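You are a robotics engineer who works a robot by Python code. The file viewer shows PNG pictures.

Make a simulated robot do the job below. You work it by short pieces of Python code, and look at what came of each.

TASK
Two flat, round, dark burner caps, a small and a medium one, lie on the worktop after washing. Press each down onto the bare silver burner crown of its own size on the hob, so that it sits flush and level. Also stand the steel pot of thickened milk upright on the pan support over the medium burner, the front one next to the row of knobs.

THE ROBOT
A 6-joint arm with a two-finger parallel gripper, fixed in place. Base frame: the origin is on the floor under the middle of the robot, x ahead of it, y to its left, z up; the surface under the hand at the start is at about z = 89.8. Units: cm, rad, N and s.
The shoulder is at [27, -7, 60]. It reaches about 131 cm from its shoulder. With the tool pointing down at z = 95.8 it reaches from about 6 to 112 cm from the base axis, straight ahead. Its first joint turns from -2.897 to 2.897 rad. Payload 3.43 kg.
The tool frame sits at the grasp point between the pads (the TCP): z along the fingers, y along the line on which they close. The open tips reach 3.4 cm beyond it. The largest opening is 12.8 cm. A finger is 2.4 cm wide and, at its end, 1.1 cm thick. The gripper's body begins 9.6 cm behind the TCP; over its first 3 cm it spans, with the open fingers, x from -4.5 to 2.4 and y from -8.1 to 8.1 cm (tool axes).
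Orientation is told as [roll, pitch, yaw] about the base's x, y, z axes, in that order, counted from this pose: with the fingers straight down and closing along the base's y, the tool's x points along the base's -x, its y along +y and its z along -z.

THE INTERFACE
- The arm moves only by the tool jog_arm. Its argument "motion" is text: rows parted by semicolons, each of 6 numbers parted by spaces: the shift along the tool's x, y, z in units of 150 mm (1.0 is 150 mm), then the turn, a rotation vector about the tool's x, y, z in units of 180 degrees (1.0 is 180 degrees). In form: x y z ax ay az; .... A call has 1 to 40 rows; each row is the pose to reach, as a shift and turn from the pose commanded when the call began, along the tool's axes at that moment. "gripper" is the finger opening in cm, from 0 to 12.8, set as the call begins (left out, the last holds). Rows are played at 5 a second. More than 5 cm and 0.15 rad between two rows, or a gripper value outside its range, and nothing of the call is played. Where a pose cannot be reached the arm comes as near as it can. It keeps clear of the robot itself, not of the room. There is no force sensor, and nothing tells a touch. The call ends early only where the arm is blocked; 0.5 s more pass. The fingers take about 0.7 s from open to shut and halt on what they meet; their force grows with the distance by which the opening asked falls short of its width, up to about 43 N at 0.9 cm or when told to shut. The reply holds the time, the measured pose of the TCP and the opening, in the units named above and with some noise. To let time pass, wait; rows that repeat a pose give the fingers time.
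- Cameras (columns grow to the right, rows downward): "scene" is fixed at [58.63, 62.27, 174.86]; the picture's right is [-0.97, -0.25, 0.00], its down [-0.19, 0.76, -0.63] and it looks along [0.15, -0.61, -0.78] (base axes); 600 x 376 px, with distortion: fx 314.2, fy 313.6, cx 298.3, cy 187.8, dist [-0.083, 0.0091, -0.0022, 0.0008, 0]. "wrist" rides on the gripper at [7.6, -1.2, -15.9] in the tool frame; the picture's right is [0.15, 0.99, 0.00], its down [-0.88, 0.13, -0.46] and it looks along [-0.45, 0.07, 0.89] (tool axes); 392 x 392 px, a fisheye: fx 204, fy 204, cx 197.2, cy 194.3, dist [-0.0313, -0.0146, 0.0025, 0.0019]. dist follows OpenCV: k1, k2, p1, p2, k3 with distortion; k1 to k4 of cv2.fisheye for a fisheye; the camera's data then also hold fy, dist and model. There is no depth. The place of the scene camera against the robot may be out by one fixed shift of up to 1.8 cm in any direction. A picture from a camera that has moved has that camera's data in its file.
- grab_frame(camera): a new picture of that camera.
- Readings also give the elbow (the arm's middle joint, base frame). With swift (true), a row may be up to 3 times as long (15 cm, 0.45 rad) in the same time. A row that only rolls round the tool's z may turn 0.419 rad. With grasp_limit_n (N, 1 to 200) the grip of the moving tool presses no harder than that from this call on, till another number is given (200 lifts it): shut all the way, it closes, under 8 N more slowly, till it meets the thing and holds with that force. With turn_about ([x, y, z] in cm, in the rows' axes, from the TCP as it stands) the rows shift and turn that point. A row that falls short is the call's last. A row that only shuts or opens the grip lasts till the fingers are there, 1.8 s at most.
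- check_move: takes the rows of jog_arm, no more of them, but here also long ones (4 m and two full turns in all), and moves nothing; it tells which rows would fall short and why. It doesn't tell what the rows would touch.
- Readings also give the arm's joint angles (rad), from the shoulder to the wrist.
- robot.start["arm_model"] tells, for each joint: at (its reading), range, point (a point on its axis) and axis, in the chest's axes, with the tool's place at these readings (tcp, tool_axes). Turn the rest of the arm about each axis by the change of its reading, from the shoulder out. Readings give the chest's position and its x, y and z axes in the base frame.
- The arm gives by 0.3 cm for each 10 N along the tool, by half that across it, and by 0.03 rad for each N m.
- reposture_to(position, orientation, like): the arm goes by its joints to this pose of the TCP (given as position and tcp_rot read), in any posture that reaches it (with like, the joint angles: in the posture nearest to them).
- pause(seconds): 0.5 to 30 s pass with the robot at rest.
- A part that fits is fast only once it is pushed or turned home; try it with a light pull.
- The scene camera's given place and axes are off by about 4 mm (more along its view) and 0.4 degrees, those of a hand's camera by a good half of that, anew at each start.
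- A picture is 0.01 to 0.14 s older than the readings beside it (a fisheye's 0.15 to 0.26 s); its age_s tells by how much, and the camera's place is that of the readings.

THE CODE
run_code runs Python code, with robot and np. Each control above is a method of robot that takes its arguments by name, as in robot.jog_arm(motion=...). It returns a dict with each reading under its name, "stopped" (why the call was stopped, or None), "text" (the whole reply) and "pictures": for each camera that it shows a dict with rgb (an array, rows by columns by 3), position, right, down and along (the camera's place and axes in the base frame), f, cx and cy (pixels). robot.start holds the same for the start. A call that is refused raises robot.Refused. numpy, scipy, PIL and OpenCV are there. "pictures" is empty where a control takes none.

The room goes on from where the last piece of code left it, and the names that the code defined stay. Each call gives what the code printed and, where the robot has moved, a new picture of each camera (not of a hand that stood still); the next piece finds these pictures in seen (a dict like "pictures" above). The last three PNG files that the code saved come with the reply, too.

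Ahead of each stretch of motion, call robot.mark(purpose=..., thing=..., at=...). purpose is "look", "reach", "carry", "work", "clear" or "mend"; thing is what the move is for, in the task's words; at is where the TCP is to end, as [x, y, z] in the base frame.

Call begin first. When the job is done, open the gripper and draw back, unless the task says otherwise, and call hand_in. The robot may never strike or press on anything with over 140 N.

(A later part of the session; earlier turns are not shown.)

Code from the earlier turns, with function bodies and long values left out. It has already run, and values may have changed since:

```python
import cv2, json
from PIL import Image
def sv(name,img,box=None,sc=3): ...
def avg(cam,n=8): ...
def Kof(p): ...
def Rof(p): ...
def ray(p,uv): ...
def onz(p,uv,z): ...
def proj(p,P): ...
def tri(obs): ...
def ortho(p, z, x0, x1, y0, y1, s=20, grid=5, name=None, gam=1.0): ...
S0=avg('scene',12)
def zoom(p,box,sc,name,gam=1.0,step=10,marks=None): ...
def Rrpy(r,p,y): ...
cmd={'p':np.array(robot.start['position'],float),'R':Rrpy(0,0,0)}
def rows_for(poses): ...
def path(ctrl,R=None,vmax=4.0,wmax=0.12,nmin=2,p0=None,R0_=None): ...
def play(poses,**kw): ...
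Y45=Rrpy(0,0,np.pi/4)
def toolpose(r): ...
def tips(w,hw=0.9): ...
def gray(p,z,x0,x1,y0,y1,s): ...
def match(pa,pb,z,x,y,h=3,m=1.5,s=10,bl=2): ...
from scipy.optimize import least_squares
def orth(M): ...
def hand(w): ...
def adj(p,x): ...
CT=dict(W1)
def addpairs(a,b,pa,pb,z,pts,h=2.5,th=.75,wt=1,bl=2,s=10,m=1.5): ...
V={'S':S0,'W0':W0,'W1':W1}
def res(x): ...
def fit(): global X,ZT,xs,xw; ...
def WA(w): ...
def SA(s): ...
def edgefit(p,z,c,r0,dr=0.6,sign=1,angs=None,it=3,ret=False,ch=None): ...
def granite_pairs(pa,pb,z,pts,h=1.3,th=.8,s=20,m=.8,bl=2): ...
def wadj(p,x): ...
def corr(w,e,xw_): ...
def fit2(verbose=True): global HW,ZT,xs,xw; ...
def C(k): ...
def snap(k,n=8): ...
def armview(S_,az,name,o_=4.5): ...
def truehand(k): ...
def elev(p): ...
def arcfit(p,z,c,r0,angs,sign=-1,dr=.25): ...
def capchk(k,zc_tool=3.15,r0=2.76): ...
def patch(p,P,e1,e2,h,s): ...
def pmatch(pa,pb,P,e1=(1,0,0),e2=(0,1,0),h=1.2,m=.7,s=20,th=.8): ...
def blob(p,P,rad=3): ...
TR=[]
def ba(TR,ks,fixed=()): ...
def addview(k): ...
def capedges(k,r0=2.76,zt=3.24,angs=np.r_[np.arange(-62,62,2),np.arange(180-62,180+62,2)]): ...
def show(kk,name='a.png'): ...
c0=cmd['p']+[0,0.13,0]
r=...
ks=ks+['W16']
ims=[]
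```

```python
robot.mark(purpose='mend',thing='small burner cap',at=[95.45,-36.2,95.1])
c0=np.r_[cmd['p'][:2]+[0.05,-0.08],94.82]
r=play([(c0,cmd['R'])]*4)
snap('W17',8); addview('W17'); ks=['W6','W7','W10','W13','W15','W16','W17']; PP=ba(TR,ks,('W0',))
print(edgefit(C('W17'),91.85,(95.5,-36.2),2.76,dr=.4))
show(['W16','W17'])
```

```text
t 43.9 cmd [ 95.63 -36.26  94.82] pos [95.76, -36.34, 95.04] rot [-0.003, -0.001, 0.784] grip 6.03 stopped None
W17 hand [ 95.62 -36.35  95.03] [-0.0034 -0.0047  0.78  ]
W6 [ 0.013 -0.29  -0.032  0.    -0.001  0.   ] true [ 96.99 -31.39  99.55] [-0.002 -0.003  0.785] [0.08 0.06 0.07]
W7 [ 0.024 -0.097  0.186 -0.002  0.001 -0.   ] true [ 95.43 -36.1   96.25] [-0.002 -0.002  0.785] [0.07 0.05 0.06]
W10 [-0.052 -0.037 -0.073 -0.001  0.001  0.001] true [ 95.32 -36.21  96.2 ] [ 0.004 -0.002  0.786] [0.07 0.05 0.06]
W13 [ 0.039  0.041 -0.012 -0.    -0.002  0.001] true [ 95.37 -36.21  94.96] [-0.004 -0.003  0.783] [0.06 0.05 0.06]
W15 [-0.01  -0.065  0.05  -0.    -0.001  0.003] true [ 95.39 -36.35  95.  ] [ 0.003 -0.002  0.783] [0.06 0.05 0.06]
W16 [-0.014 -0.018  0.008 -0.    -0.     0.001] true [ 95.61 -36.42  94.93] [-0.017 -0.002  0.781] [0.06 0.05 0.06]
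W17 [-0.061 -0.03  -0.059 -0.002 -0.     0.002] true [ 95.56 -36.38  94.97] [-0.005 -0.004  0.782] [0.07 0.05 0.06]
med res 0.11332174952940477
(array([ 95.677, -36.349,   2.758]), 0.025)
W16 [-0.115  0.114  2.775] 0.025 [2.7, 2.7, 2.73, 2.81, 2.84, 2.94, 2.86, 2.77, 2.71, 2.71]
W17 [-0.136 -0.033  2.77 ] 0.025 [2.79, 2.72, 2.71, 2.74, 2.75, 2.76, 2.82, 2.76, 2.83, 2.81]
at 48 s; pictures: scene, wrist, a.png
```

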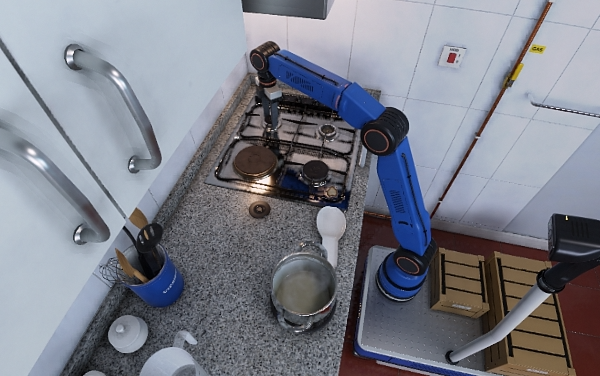

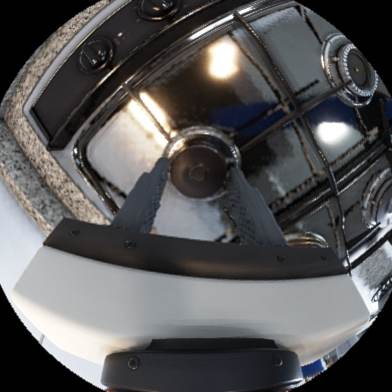

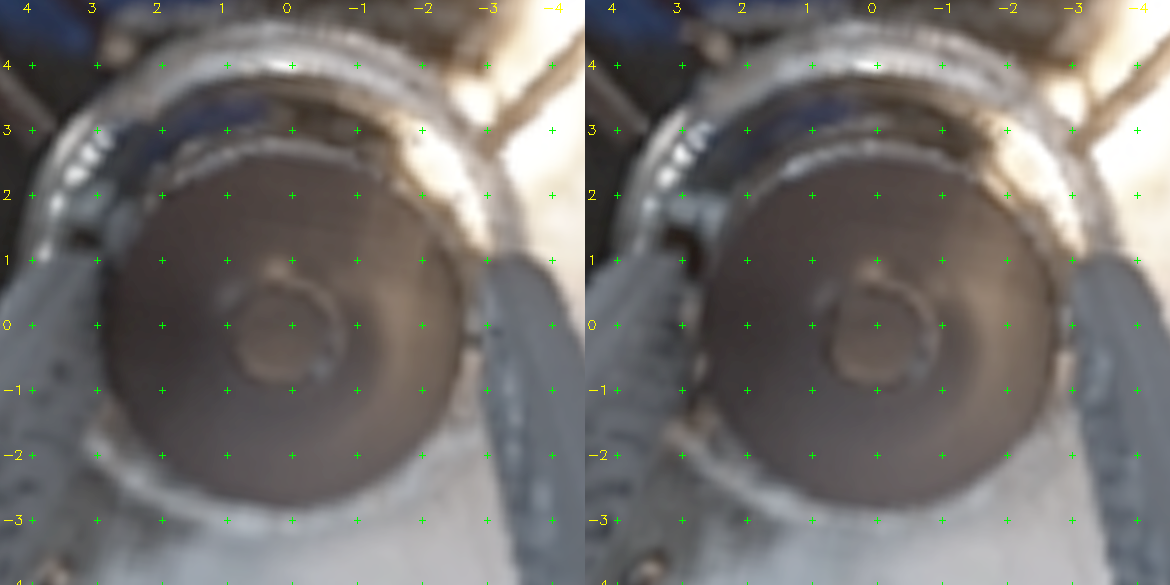

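```python
c0=cmd['p']+[0,0,0.2]
r=play([(c0,cmd['R'])]*3)
snap('W18',8); addview('W18'); ks=['W6','W7','W10','W13','W17','W18']; PP=ba(TR,ks,('W0',))
print(edgefit(C('W18'),91.85,(95.5,-36.2),2.76,dr=.4))
show(['W17','W18'])
```

```text
t 51.3 cmd [ 95.63 -36.26  95.02] pos [95.69, -36.18, 94.92] rot [-0.005, -0.001, 0.784] grip 6.07 stopped None
W18 hand [ 95.52 -36.35  95.1 ] [-0.0049 -0.0021  0.7803]
W6 [ 0.009 -0.294 -0.015 -0.    -0.001  0.001] true [ 96.98 -31.39  99.57] [-0.002 -0.002  0.785] [0.08 0.06 0.07]
W7 [ 0.016 -0.104  0.205 -0.002  0.001  0.   ] true [ 95.42 -36.11  96.27] [-0.002 -0.002  0.785] [0.07 0.05 0.06]
W10 [-0.06  -0.044 -0.055 -0.001  0.001  0.001] true [ 95.31 -36.21  96.21] [ 0.004 -0.002  0.786] [0.07 0.05 0.06]
W13 [ 0.032  0.034  0.005 -0.    -0.002  0.002] true [ 95.36 -36.21  94.98] [-0.004 -0.003  0.783] [0.07 0.05 0.06]
W17 [-0.068 -0.037 -0.042 -0.002 -0.     0.003] true [ 95.55 -36.39  94.99] [-0.005 -0.004  0.783] [0.07 0.05 0.06]
W18 [ 0.014 -0.02  -0.011  0.    -0.     0.001] true [ 95.53 -36.37  95.09] [-0.005 -0.002  0.782] [0.07 0.05 0.06]
med res 0.10939761353675692
(array([ 95.661, -36.344,   2.772]), 0.024)
W17 [-0.136 -0.033  2.77 ] 0.025 [2.79, 2.72, 2.71, 2.74, 2.75, 2.76, 2.82, 2.76, 2.83, 2.81]
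W18 [-0.107 -0.053  2.764] 0.025 [2.84, 2.76, 2.72, 2.74, 2.9, 2.72, 2.78, 2.75, 2.8, 2.8]
at 56 s; pictures: scene, wrist, a.png
```

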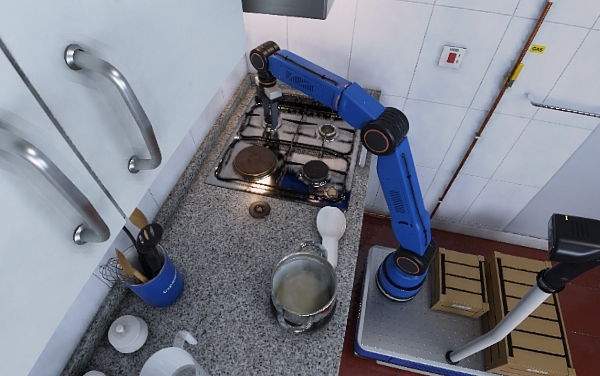

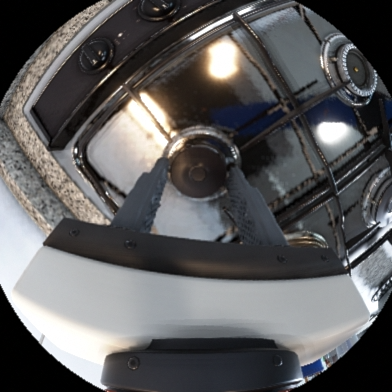

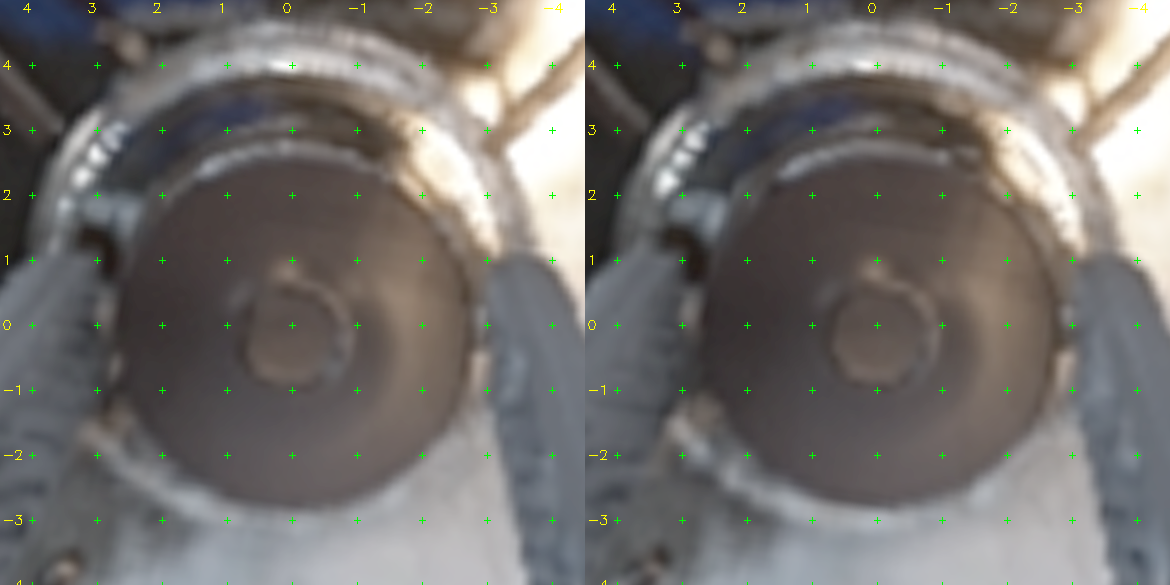

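```python
robot.mark(purpose='mend',thing='small burner cap',at=[95.66,-36.34,95.1])
Ym45=Rrpy(0,0,-np.pi/4)
c0=cmd['p'].copy(); tgt=np.array([95.66,-36.34])-np.array([-0.2,0.1])
ps=[(c0,Y45),(c0,Y45),(c0+[0,0,.1],Y45),(c0+[0,0,1.0],Y45),(c0+[0,0,2.0],Rrpy(0,0,np.radians(43)))]
for f_,z in [(.12,97.3),(.21,97.3),(.30,97.3),(.39,97.3),(.48,97.3),(.57,97.3),(.66,97.3),(.75,97.3),(.84,97.2),(.92,97.0),(.98,96.6),(1,96.0),(1,95.4),(1,95.0),(1,94.78)]:
    ps.append((np.r_[c0[:2]+(tgt-c0[:2])*f_,z],Rrpy(0,0,np.radians(45-90*f_))))
print(robot.check_move(motion=rows_for(ps))['text'])
r=play(ps,gripper=6.9,grasp_limit_n=25)
snap('W19',10); sv('a.png',V['W19']['rgb'],None,3); show(['W18','W19'],'b.png')
```

```text
every row is in reach
Traceback (most recent call last):
  File "code45", line 9, in <module>
    r=play(ps,gripper=6.9,grasp_limit_n=25)
  File "code6", line 29, in play
    r=robot.jog_arm(motion=rows_for(poses),**kw)
Refused: row 6 steps farther than a row can; nothing moved
at 57 s; pictures: scene, wrist
```

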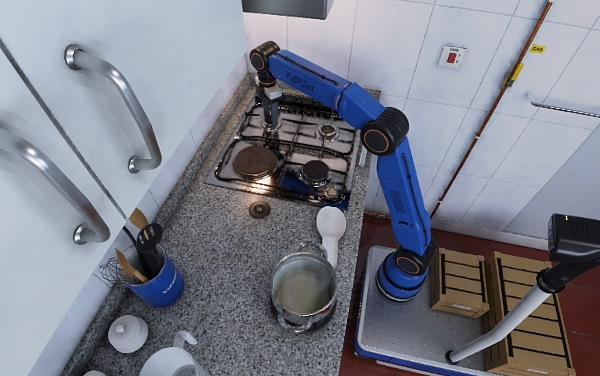

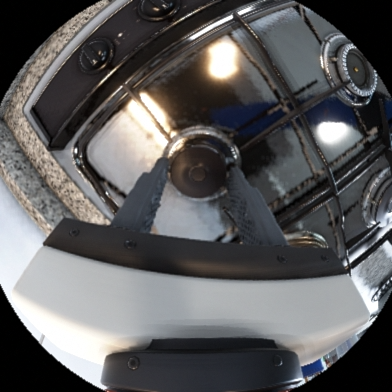

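```python
ps[4]=(ps[4][0],Rrpy(0,0,np.radians(41.5)))
r=play(ps,gripper=6.9,grasp_limit_n=25)
snap('W19',10); sv('a.png',V['W19']['rgb'],None,3); show(['W18','W19'],'b.png')
```

```text
t 64.1 cmd [ 95.86 -36.44  94.78] pos [95.81, -36.47, 95.13] rot [0.003, 0.002, -0.788] grip 6.86 stopped None
W19 hand [ 95.78 -36.22  95.2 ] [ 0.0013 -0.0011 -0.7886]
W18 [-0.107 -0.053  2.764] 0.025 [2.84, 2.76, 2.72, 2.74, 2.9, 2.72, 2.78, 2.75, 2.8, 2.8]
W19 [-0.197 -0.243  2.749] 0.036 [2.86, 2.76, 2.53, 2.52, 2.7, 2.72, 2.73, 2.78, 2.92, 3.06]
at 64 s; pictures: scene, wrist, a.png, b.png
```

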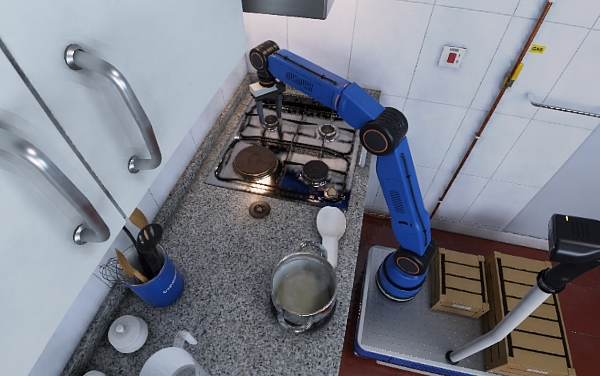

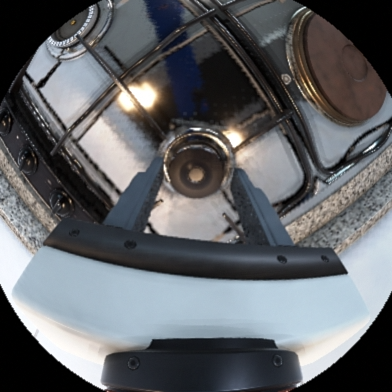

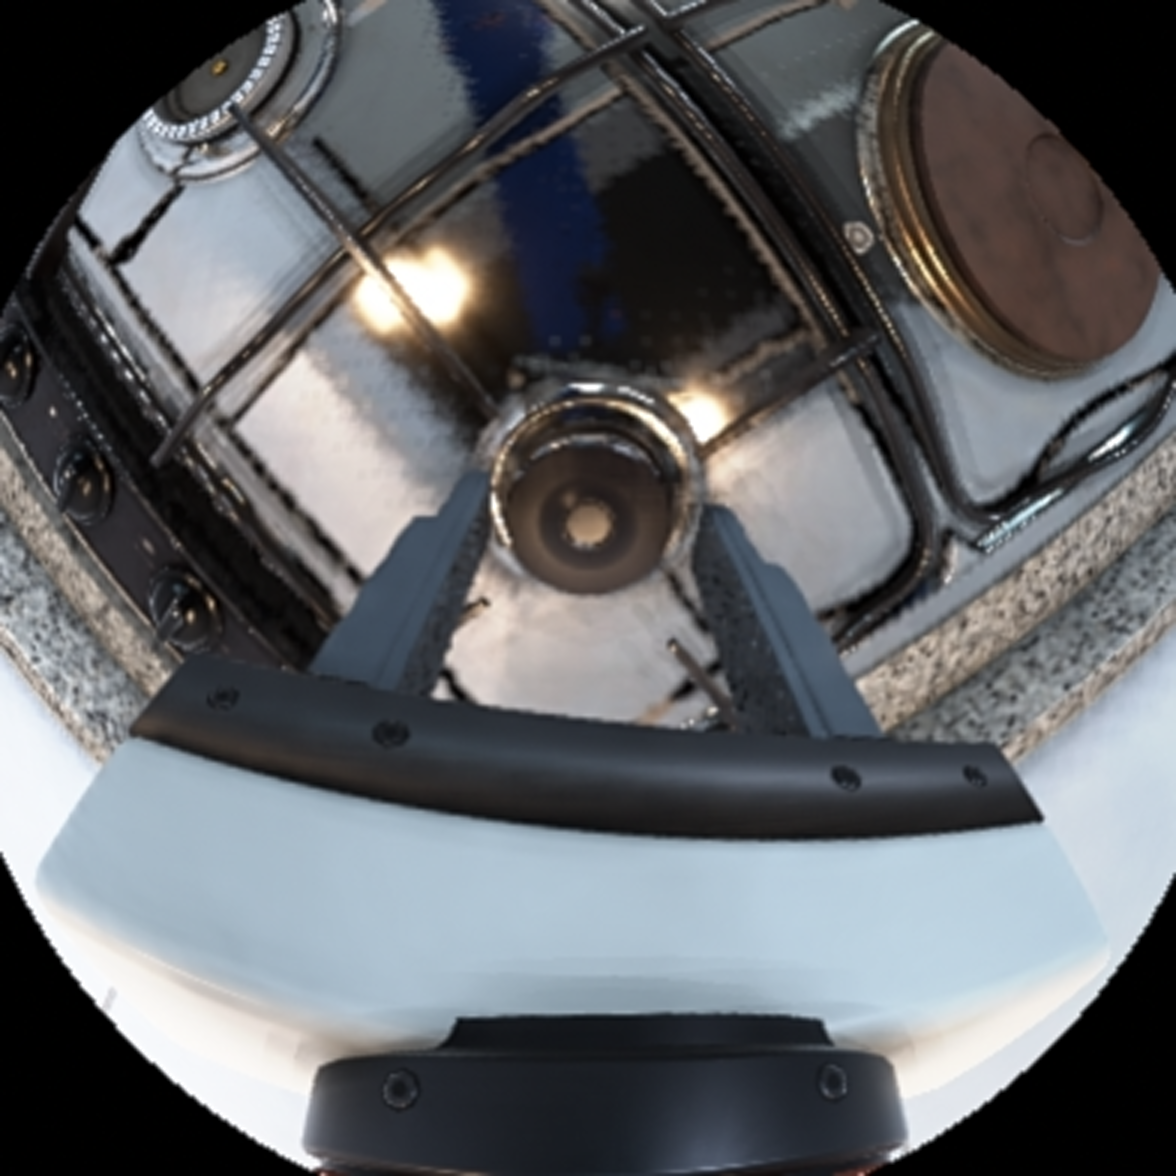

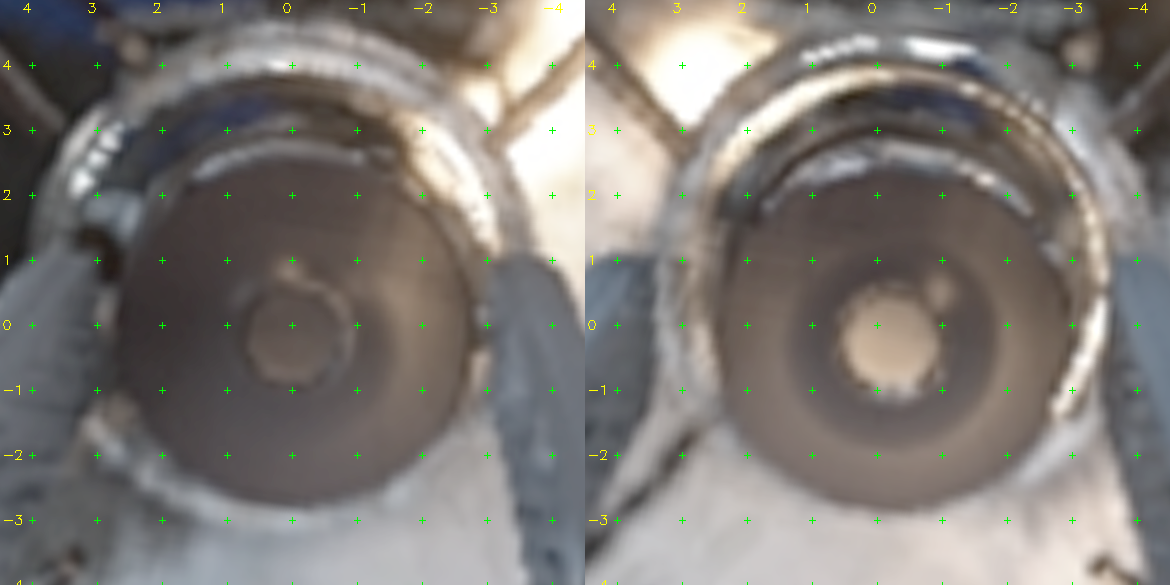

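```python
cand=[((x,y,ZT),(1,0,0),(0,1,0),1) for x in np.arange(76,100,1.5) for y in (-60.6,-61.6)]+[((111.6,y,ZT),(1,0,0),(0,1,0),1) for y in np.arange(-40,-10,1.5)]
cand+=[((113.7,y,92.5),(0,0,1),(0,1,0),0) for y in np.arange(-40,-12,2)]
n=0
for P,e1,e2,pl in cand:
    o={'W19':proj(C('W19'),P)[0]}
    for k in ('W6','W7','W10','W13','W17','W18'):
        m_=pmatch(C('W19'),C(k),P,e1,e2,th=.75)
        if m_ is not None:o[k]=m_
    if len(o)>=3: TR.append((np.array(P),o,pl)); n+=1; print(P,list(o))
for t in TR:
    if t[2]==2: t[1]['W19']=blob(C('W19'),[71.8,-36.3,90.6],4); print(t[1]['W19'])
ks=['W6','W7','W10','W13','W17','W18','W19']; PP=ba(TR,ks,('W0',))
S19=avg('scene',10)
for z in (91.6,91.85,92.1):
    print(z,[edgefit(C(k),z,(95.6,-36.3),2.76,dr=.35)[0].tolist() for k in ('W18','W19')],edgefit(SA(S19),z,(95.6,-36.3),2.76,dr=.6))
print('crown',edgefit(C('W6'),91.6,(95.5,-36.1),1.93,dr=.35)[0],edgefit(SA(S0),91.6,(95.5,-36.1),1.9)[0])
Image.fromarray(np.hstack([zoom(s_,(255,105,287,137),20,'b.png',.7,0) for s_ in (S0,S19)])).save('b.png')
```

```text
[72.54487505 22.056866  ]
W6 [ 0.014 -0.301 -0.022 -0.    -0.001  0.001] true [ 96.99 -31.4   99.56] [-0.003 -0.003  0.786] [0.08 0.06 0.07]
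W7 [ 0.023 -0.111  0.196 -0.002  0.001  0.   ] true [ 95.43 -36.11  96.26] [-0.002 -0.002  0.785] [0.07 0.05 0.06]
W10 [-0.053 -0.051 -0.064 -0.001  0.     0.002] true [ 95.32 -36.22  96.21] [ 0.004 -0.002  0.786] [0.07 0.05 0.06]
W13 [ 0.039  0.027 -0.004 -0.    -0.002  0.002] true [ 95.37 -36.22  94.97] [-0.004 -0.004  0.783] [0.07 0.05 0.06]
W17 [-0.061 -0.044 -0.05  -0.002 -0.001  0.003] true [ 95.56 -36.39  94.98] [-0.005 -0.004  0.783] [0.07 0.05 0.06]
W18 [ 0.021 -0.027 -0.02   0.    -0.001  0.002] true [ 95.54 -36.38  95.08] [-0.005 -0.003  0.782] [0.07 0.05 0.06]
W19 [-0.056  0.081  0.032  0.001  0.003 -0.002] true [ 95.72 -36.14  95.23] [-0.     0.001 -0.791] [0.12 0.1  0.12]
med res 0.11992904948847638
91.6 [[95.727, -36.276, 2.808], [95.818, -36.524, 2.823]] (array([ 95.812, -36.498,   2.834]), 0.055)
91.85 [[95.668, -36.353, 2.772], [95.739, -36.467, 2.785]] (array([ 95.756, -36.255,   2.831]), 0.105)
92.1 [[95.612, -36.432, 2.734], [95.665, -36.401, 2.753]] (array([ 95.612, -36.056,   2.807]), 0.109)
crown [ 95.426 -36.211   1.937] [ 95.521 -36.087   1.882]
at 64 s; pictures: b.png
```

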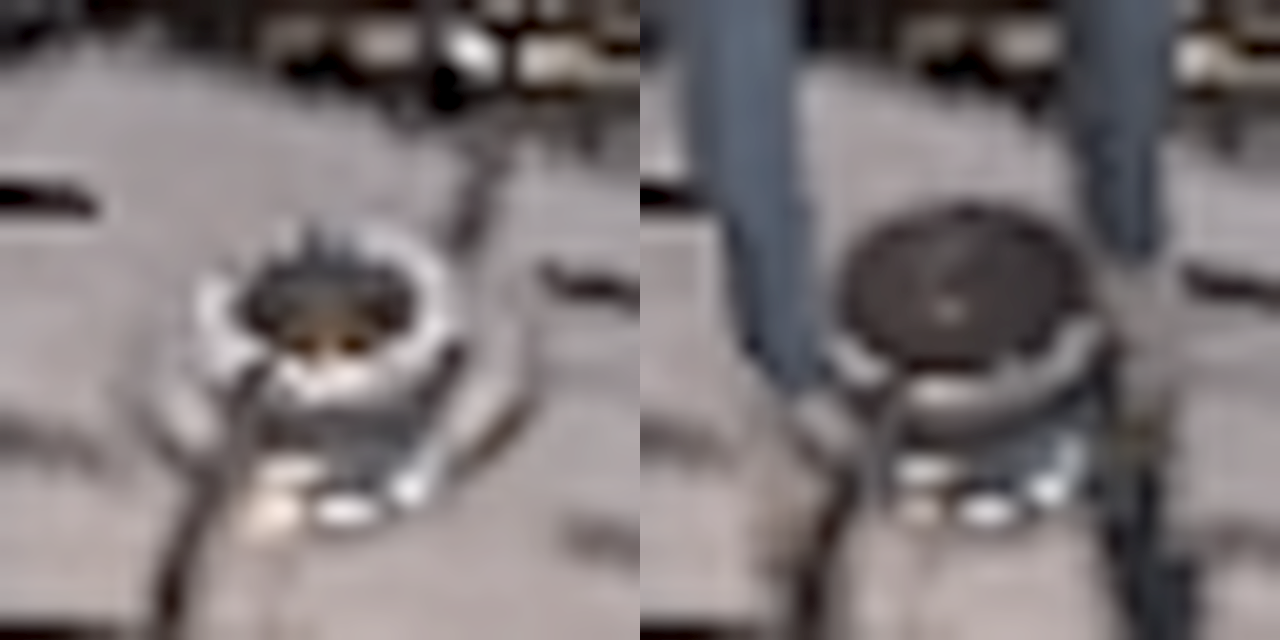

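```python
c0=cmd['p']+cmd['R']@np.array([-0.05,-0.2,0.14])
r=play([(c0,Ym45)]*2)
r=play([(c0,Ym45)],gripper=0,grasp_limit_n=20)
snap('W20',8)
if 5.3<r['grip_width']<5.58:
    r=play([(c0+[-0.25*a,0.13*a,dz],Ym45) for a,dz in [(0,.4),(.2,1.3),(.7,2.4),(1,3.2),(1,3.4)]])
    snap('W21',10); show(['W20','W21'])
else: show(['W19','W20'])
```

```text
t 64.7 cmd [ 95.75 -36.62  94.64] pos [95.58, -36.56, 94.86] rot [0.003, 0.002, -0.788] grip 6.86 stopped None
t 66.5 cmd [ 95.75 -36.62  94.64] pos [95.69, -36.52, 94.96] rot [0.0, 0.003, -0.786] grip 5.48 stopped None
W20 hand [ 95.63 -36.55  94.92] [-0.0029  0.0013 -0.7885]
t 67.8 cmd [ 95.5  -36.49  98.04] pos [95.52, -36.43, 98.37] rot [0.0, 0.003, -0.786] grip 5.48 stopped None
W21 hand [ 95.45 -36.3   98.39] [-0.0015 -0.001  -0.7907]
W20 [-0.221 -0.01   2.78 ] 0.034 [2.71, 2.68, 2.62, 2.58, 2.89, 2.9, 2.89, 2.88, 2.9, 3.09]
W21 [-0.183  0.019  2.806] 0.024 [2.71, 2.71, 2.75, 2.58, 2.78, 2.87, 2.9, 2.88, 2.87, 2.88]
at 68 s; pictures: scene, wrist, a.png
```

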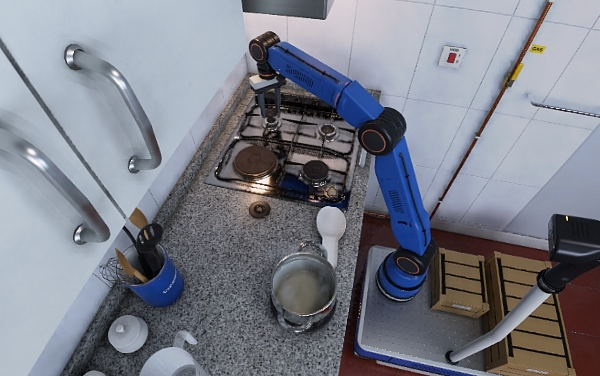

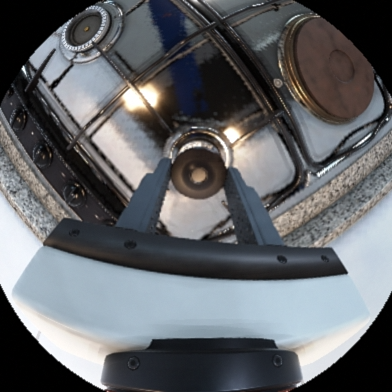

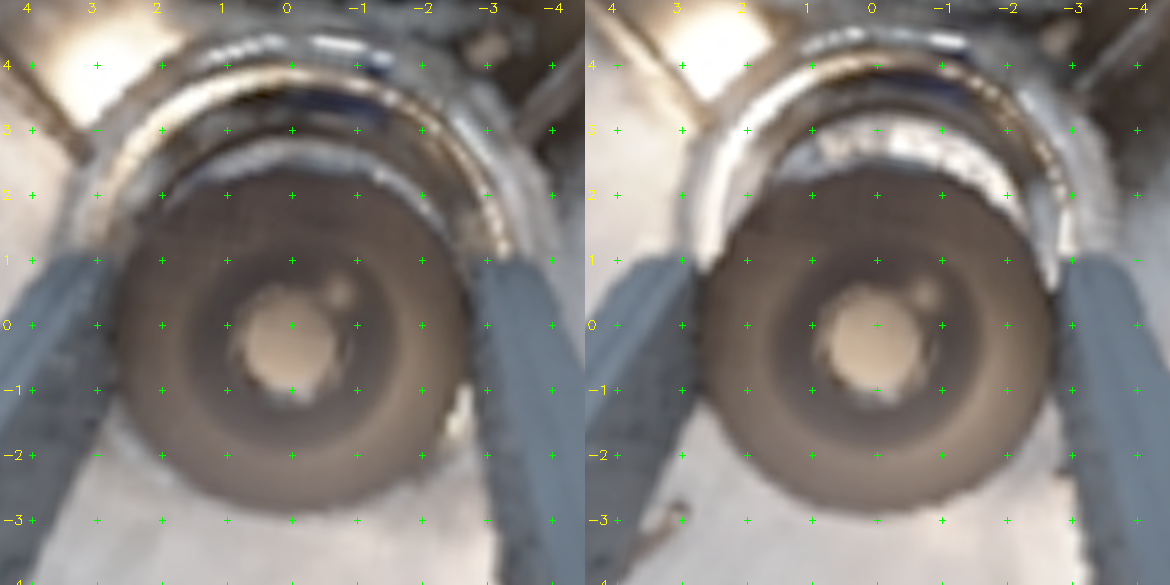

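```python
def tooloff(k,zt,zc,rc,c,angs,r0=2.76,sign=-1):
    p,R=truehand(k); ct=adj(CT,xw); ct['rgb']=V[k]['rgb']
    o=edgefit(ct,zt,(-.15,0),r0,dr=.25,angs=np.r_[np.arange(-45,15,2),np.arange(180-60,180+60,2)])
    cap=p+R@np.r_[o[0][:2],zt]; a=arcfit(C(k),zc,c,rc,angs,sign=sign,dr=.35)
    print(k,'cap tool',o,'cap',cap.round(3),'crown',a,'corr',(a[0]-cap[:2]).round(3)); return a[0]-cap[:2]
for k in ('W20','W21'):
    for t in TR:
        if t[2]==2: t[1][k]=blob(C(k),[71.8,-36.3,90.6],4)
PP=ba(TR,['W6','W7','W10','W13','W18','W19','W20','W21'],('W0',))
for zt in (3.05,3.2):
    tooloff('W21',zt,91.6,2.62,(95.45,-36.2),np.arange(125,185,1.5))
im=ortho(C('W21'),91.6,90.4,100.4,-41.2,-31.2,70,grid=1,gam=1.)
for rr in (1.93,2.62): cv2.circle(im,(350,350),int(rr*70),(255,0,0),1)
Image.fromarray(im).save('a.png')
```

```text
W6 [ 0.01  -0.312 -0.046 -0.    -0.002  0.001] true [ 96.98 -31.41  99.54] [-0.003 -0.003  0.786] [0.08 0.06 0.08]
W7 [ 0.021 -0.12   0.173 -0.002  0.     0.001] true [ 95.43 -36.12  96.24] [-0.003 -0.002  0.786] [0.07 0.05 0.07]
W10 [-0.055 -0.06  -0.086 -0.001 -0.     0.002] true [ 95.32 -36.23  96.18] [ 0.003 -0.002  0.786] [0.07 0.05 0.07]
W13 [ 0.037  0.017 -0.025 -0.001 -0.003  0.002] true [ 95.37 -36.23  94.95] [-0.005 -0.004  0.784] [0.07 0.05 0.06]
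W18 [ 0.019 -0.036 -0.041 -0.    -0.001  0.002] true [ 95.53 -36.39  95.06] [-0.006 -0.003  0.782] [0.07 0.05 0.06]
W19 [-0.043  0.066  0.025  0.001  0.002 -0.002] true [ 95.73 -36.16  95.23] [ 0.     0.001 -0.79 ] [0.11 0.09 0.11]
W20 [-0.044  0.19   0.016  0.001  0.001 -0.004] true [ 95.59 -36.36  94.93] [-0.003  0.003 -0.792] [0.11 0.14 0.11]
W21 [-0.031  0.072  0.011  0.001  0.001 -0.002] true [ 95.42 -36.22  98.4 ] [-0.002  0.001 -0.792] [0.11 0.1  0.11]
med res 0.12526583968508476
W21 cap tool (array([-0.106,  0.   ,  2.783]), 0.017) cap [ 95.492 -36.301  95.347] crown (array([ 95.547, -36.372]), np.float64(0.019)) corr [ 0.055 -0.071]
W21 cap tool (array([-0.163,  0.011,  2.806]), 0.017) cap [ 95.539 -36.333  95.197] crown (array([ 95.547, -36.372]), np.float64(0.019)) corr [ 0.008 -0.039]
at 68 s; pictures: a.png
```

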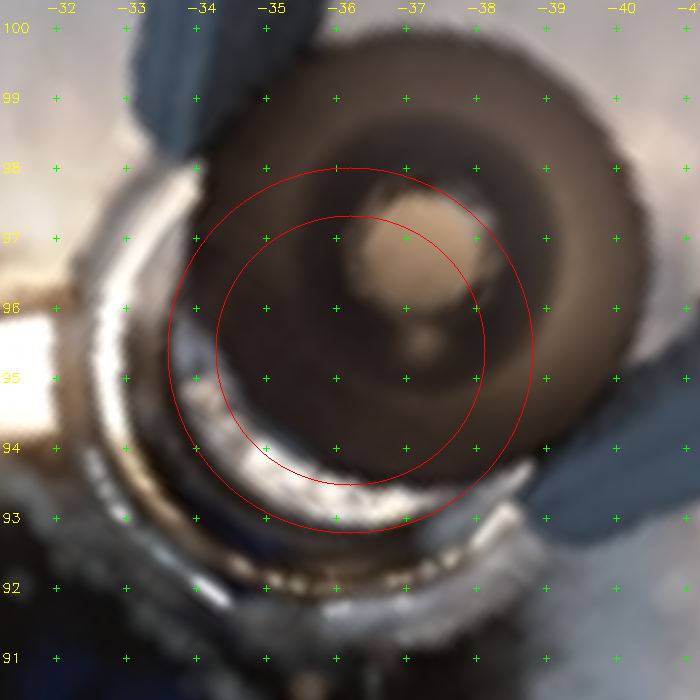

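```python
robot.mark(purpose='work',thing='small burner cap onto the small crown',at=[95.45,-36.25,94.9])
xy=cmd['p'][:2]+[0.05,-0.07]
r=play([(np.r_[xy,z],Ym45) for z in (97.6,96.6,95.6,95.0,94.6,94.25,93.9,93.55,93.3,93.3,93.3)],grasp_limit_n=30)
snap('W22',10); show(['W21','W22'])
S22=avg('scene',10)
Image.fromarray(np.hstack([zoom(s_,(255,105,287,137),20,'b.png',.7,0) for s_ in (S19,S22)])).save('b.png')
```

```text
t 70.1 cmd [ 95.55 -36.56  93.3 ] pos [95.29, -36.49, 94.62] rot [0.005, -0.002, -0.787] grip 5.49 stopped None
W22 hand [ 95.51 -36.25  94.64] [ 0.0071 -0.0028 -0.7892]
W21 [-0.183  0.019  2.806] 0.024 [2.71, 2.71, 2.75, 2.58, 2.78, 2.87, 2.9, 2.88, 2.87, 2.88]
W22 [-0.135  0.029  2.935] 0.026 [2.84, 2.91, 2.94, 2.89, 3.05, 2.97, 2.97, 2.99, 2.97, 2.92]
at 70 s; pictures: scene, wrist, a.png, b.png
```

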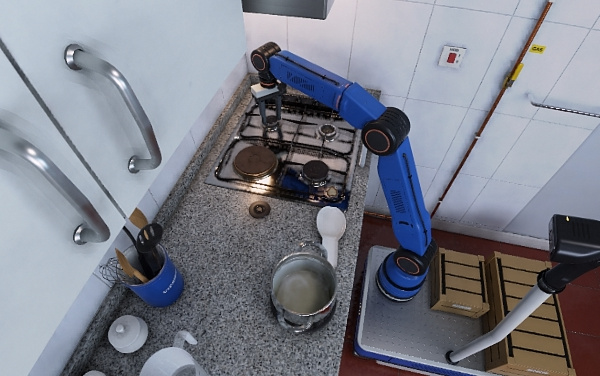

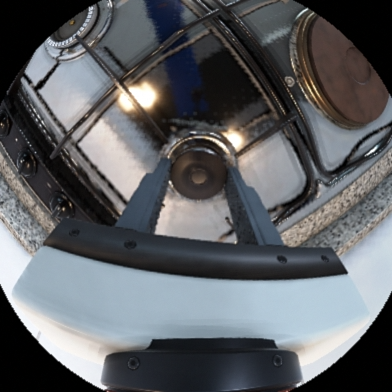

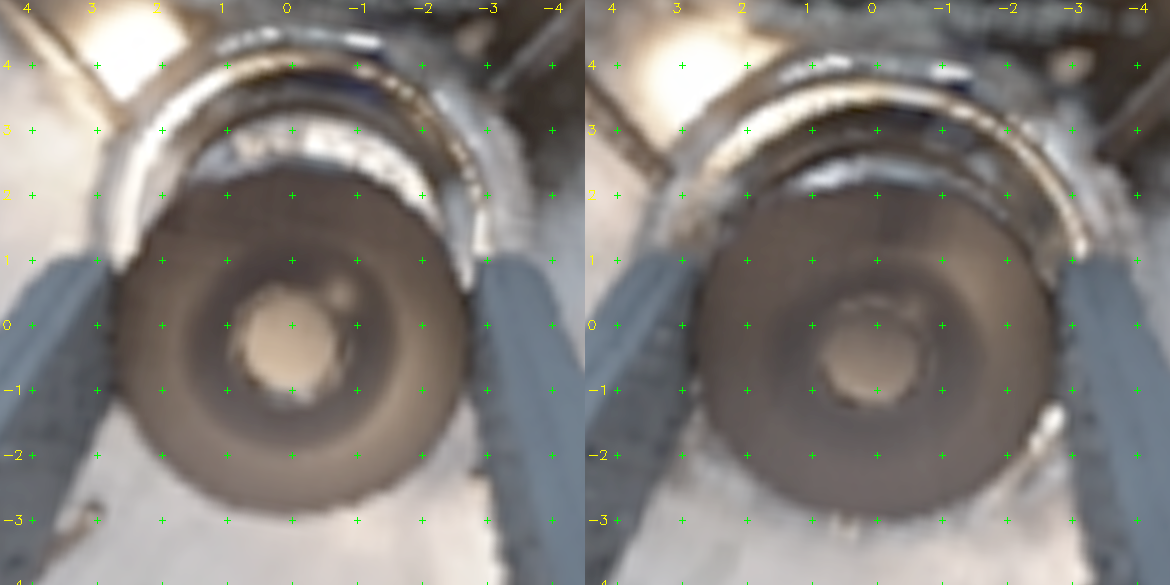

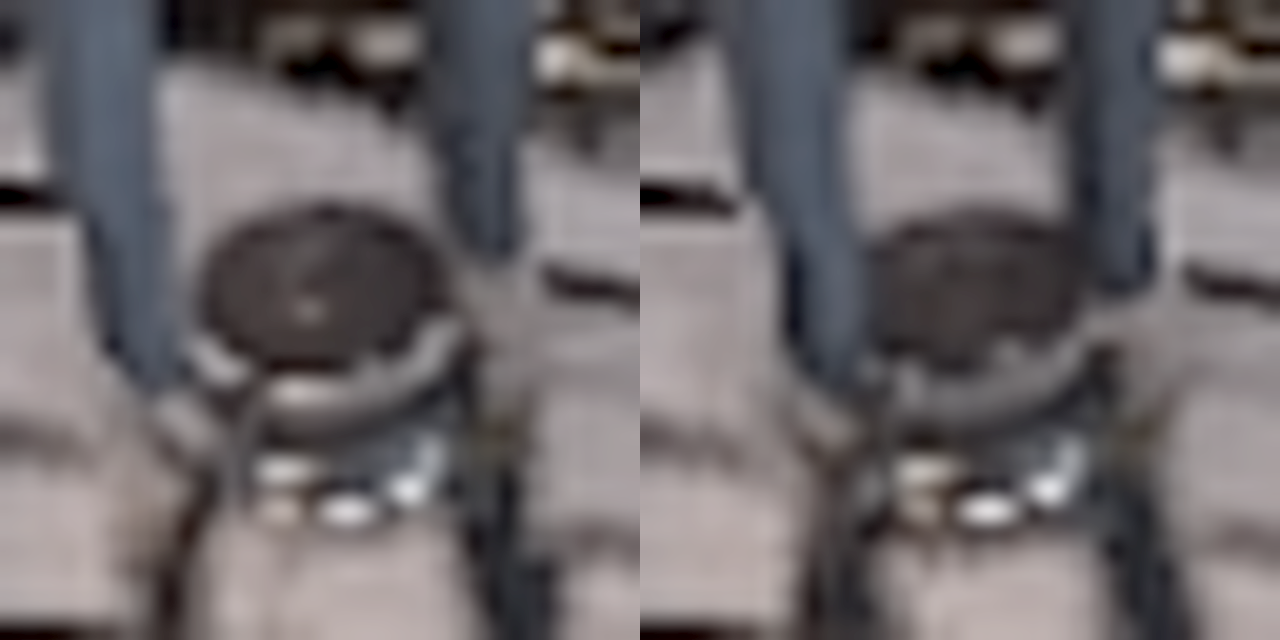

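```python
xy=cmd['p'][:2].copy()
r=play([(np.r_[xy,z],Ym45) for z in (93.7,94.1,94.3)])
snap('W23',8)
r=play([(np.r_[xy,94.3],Ym45)]*2,gripper=5.15,grasp_limit_n=1)
snap('W24',8)
def show2(kk,name='a.png',s=48):
    ims=[]
    for k in kk:
        ct=adj(CT,xw); ct['rgb']=V[k]['rgb']; ims.append(ortho(ct,3.24,-4,5,-4.5,4.5,s,grid=1,gam=.6))
    Image.fromarray(np.hstack(ims)).save(name)
show2(['W22','W23','W24'])
```

```text
t 71.0 cmd [ 95.55 -36.56  94.3 ] pos [95.29, -36.54, 94.64] rot [-0.002, 0.001, -0.787] grip 5.43 stopped None
W23 hand [ 95.36 -36.44  94.68] [-6.0e-04  1.9e-03 -7.9e-01]
t 72.6 cmd [ 95.55 -36.56  94.3 ] pos [95.44, -36.43, 94.6] rot [0.0, -0.003, -0.789] grip 5.5 stopped None
W24 hand [ 95.39 -36.35  94.66] [ 0.0022 -0.004  -0.7885]
at 73 s; pictures: scene, wrist, a.png
```

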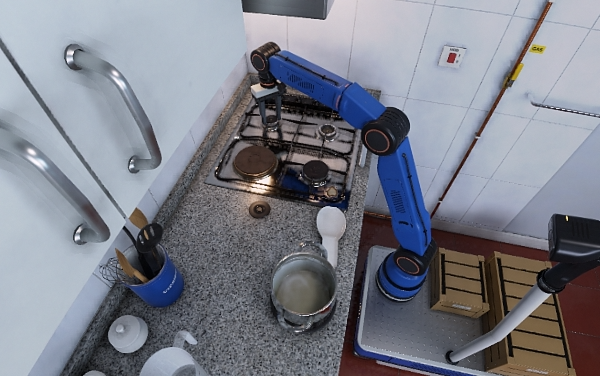

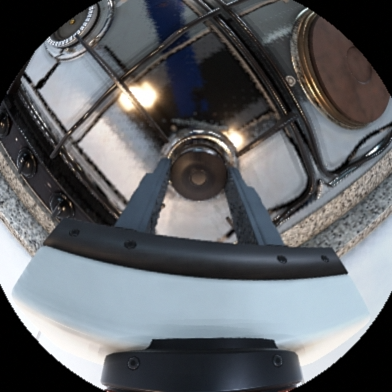

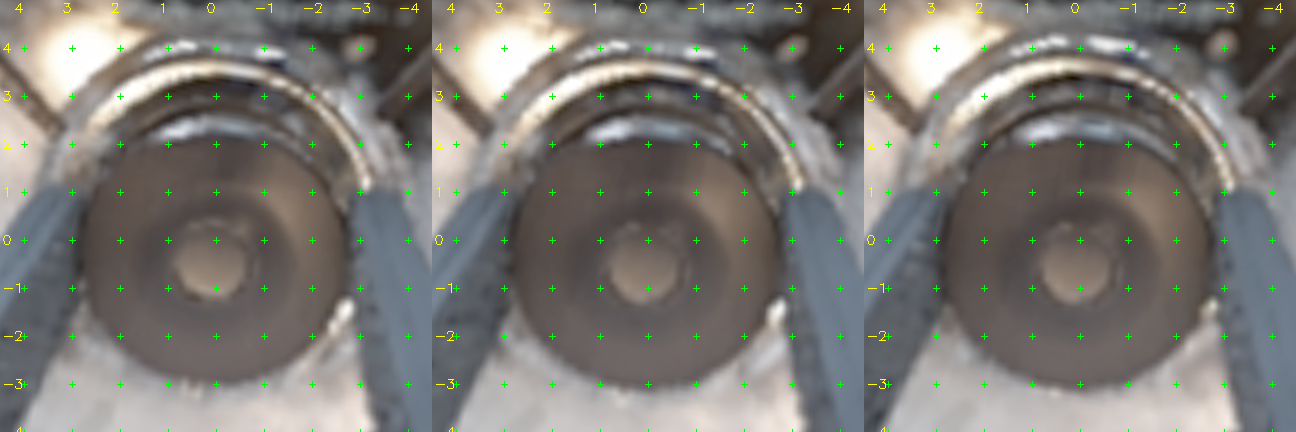

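```python
robot.mark(purpose='work',thing='light pull on the small burner cap',at=[95.45,-36.3,96.1])
r=play([(np.r_[xy,z],Ym45) for z in (94.5,94.8,95.1,95.45,95.75,95.85)])
snap('W25',10); show2(['W21','W24','W25'])
S25=avg('scene',10)
Image.fromarray(np.hstack([zoom(s_,(255,105,287,137),14,'b.png',.7,0) for s_ in (S19,S22,S25)])).save('b.png')
```

```text
t 74.1 cmd [ 95.55 -36.56  95.85] pos [95.33, -36.54, 96.2] rot [0.0, -0.003, -0.789] grip 5.5 stopped None
W25 hand [ 95.36 -36.38  96.21] [ 0.0012 -0.0035 -0.7886]
at 74 s; pictures: scene, wrist, a.png, b.png
```

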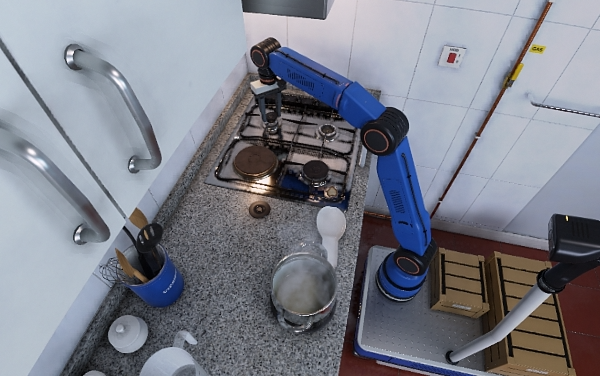

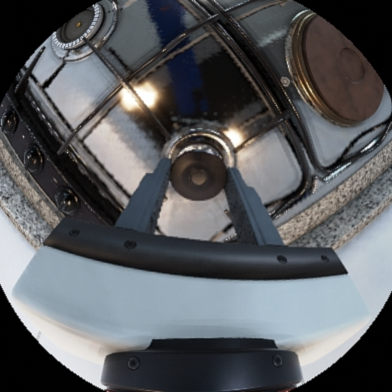

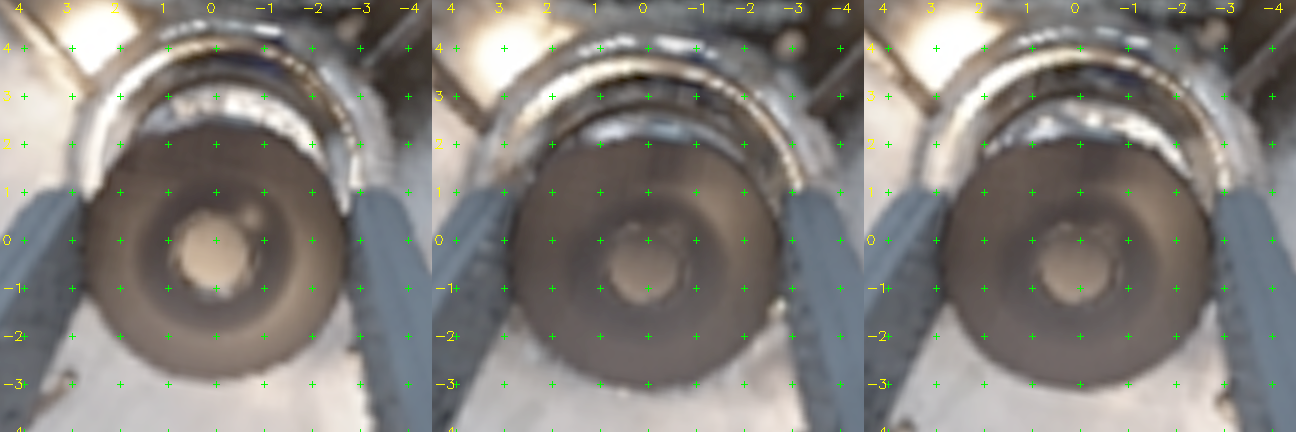

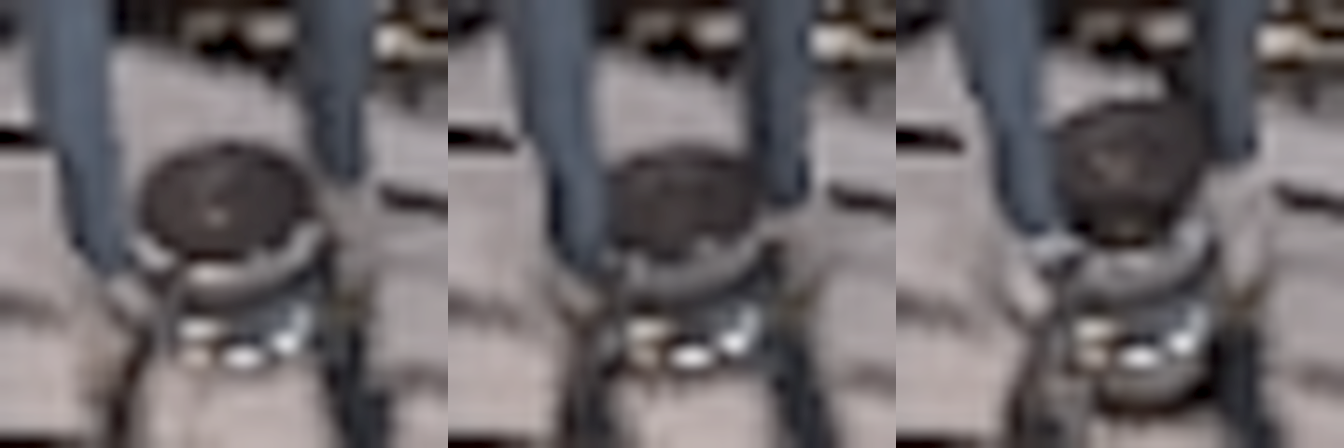

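```python
def rimpts(k,zt,angs,c=(-.3,0),r0=2.76,dr=.45):
    ct=adj(CT,xw); ct['rgb']=V[k]['rgb']
    E=edgefit(ct,zt,c,r0,dr=dr,angs=angs,it=1,ret=True)[2]; return ct,E
for k in ('W21','W25','W20','W22'):
    ct,E=rimpts(k,3.0,np.r_[np.arange(-55,56,3),np.arange(125,236,3)],c=(-.1,0) if k in('W20','W21') else (-.35,0),r0=2.7,dr=.3)
    d=np.c_[E,np.full(len(E),3.0)]-ct['position']
    def f(x,R_=2.775):
        n=np.array([x[3],x[4],1.]); t=((x[:3]-ct['position'])@n)/(d@n); P=ct['position']+d*t[:,None]
        return np.r_[(np.linalg.norm(P-x[:3],axis=1)-R_)/.03,x[1]/.02,x[4]/.02]
    o=least_squares(f,[-.1,0,3,0,0],loss='cauchy'); print(k,o.x.round(3),np.median(abs(o.fun)))
    p,R=truehand(k)
    if k in('W21','W25'):
        a=arcfit(C(k),91.6,(95.5,-36.3),2.62,np.arange(130,200,1.5),dr=.35); print('  crown',a,'in tool',(R.T@(np.r_[a[0],91.6]-p)).round(3))
ims=[]
for k in ('W21','W25'):
    ct=adj(CT,xw); ct['rgb']=V[k]['rgb']; ims.append(ortho(ct,3.0,-4,4.5,-4,4,75,grid=1,gam=.55))
Image.fromarray(np.hstack(ims)).save('a.png')
```

```text
W21 [-0.075  0.007  2.956  0.007 -0.015] 0.682510803469305
  crown (array([ 95.549, -36.382]), np.float64(0.014)) in tool [-0.207 -0.011  6.797]
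W25 [-1.250e-01 -3.000e-03  2.495e+00  8.100e-02  1.000e-03] 0.5615098050557747
  crown (array([ 95.444, -36.431]), np.float64(0.016)) in tool [-0.078  0.018  4.609]
W20 [-0.074 -0.047  2.733  0.087  0.004] 1.1454803548138253
W22 [-0.084 -0.064  2.31   0.18   0.028] 0.8594413398956762
at 74 s; pictures: a.png
```

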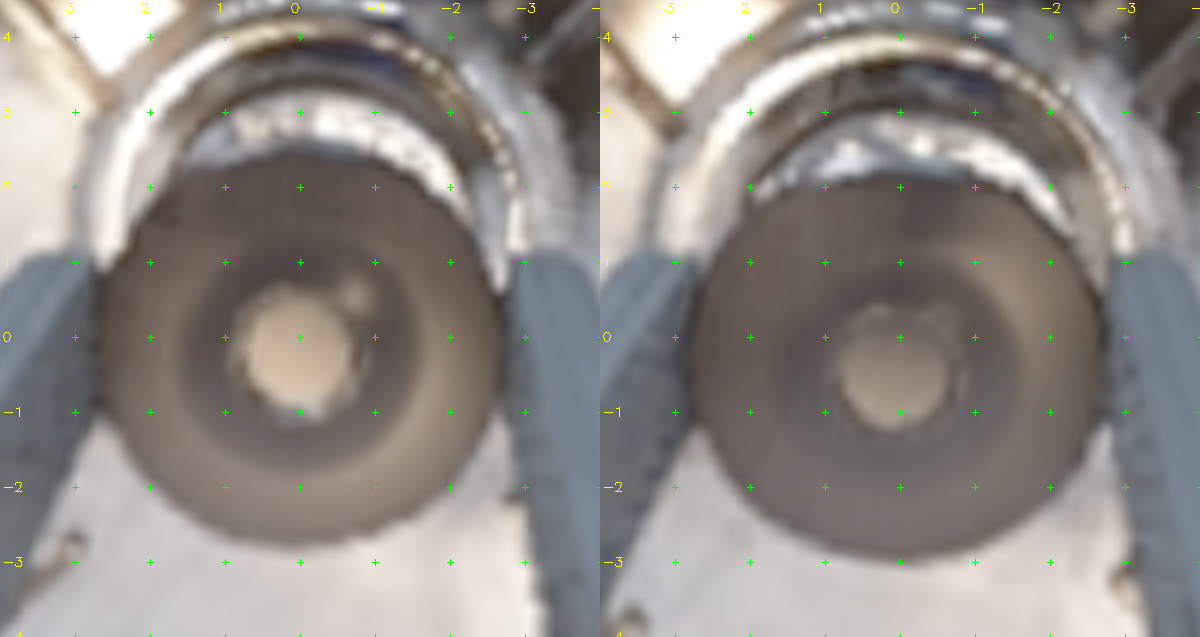

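```python
robot.mark(purpose='mend',thing='small burner cap onto the small crown',at=[95.35,-36.3,94.7])
xy=(cmd['p']+cmd['R']@np.array([0.10,0.01,0]))[:2]
r=play([(np.r_[xy,z],Ym45) for z in (96.3,97.1,97.6,97.3,96.4,95.4,94.7,94.36)],gripper=0,grasp_limit_n=6)
snap('W26',6)
r=play([(cmd['p'].copy(),Ym45)],gripper=6.8)
snap('W27',10); show2(['W19','W26','W27'])
S27=avg('scene',12)
Image.fromarray(np.hstack([zoom(s_,(255,105,287,137),14,'b.png',.7,0) for s_ in (S0,S19,S27)])).save('b.png')
for z in (91.6,91.85): print(z,[edgefit(SA(s_),z,(95.6,-36.3),2.78,dr=.5) for s_ in (S19,S27)])
```

```text
t 76.0 cmd [ 95.49 -36.48  94.36] pos [95.37, -36.36, 94.63] rot [0.0, -0.003, -0.789] grip 5.5 stopped None
W26 hand [ 95.42 -36.31  94.72] [ 0.001  -0.0046 -0.7904]
t 77.0 cmd [ 95.49 -36.48  94.36] pos [95.33, -36.31, 94.71] rot [0.0, -0.001, -0.789] grip 6.81 stopped None
W27 hand [ 95.41 -36.19  94.83] [ 0.0017 -0.0041 -0.7895]
91.6 [(array([ 95.878, -36.54 ,   2.834]), 0.106), (array([ 95.675, -36.454,   2.821]), 0.085)]
91.85 [(array([ 95.755, -36.259,   2.832]), 0.108), (array([ 95.568, -36.162,   2.813]), 0.086)]
at 77 s; pictures: scene, wrist, a.png, b.png
```

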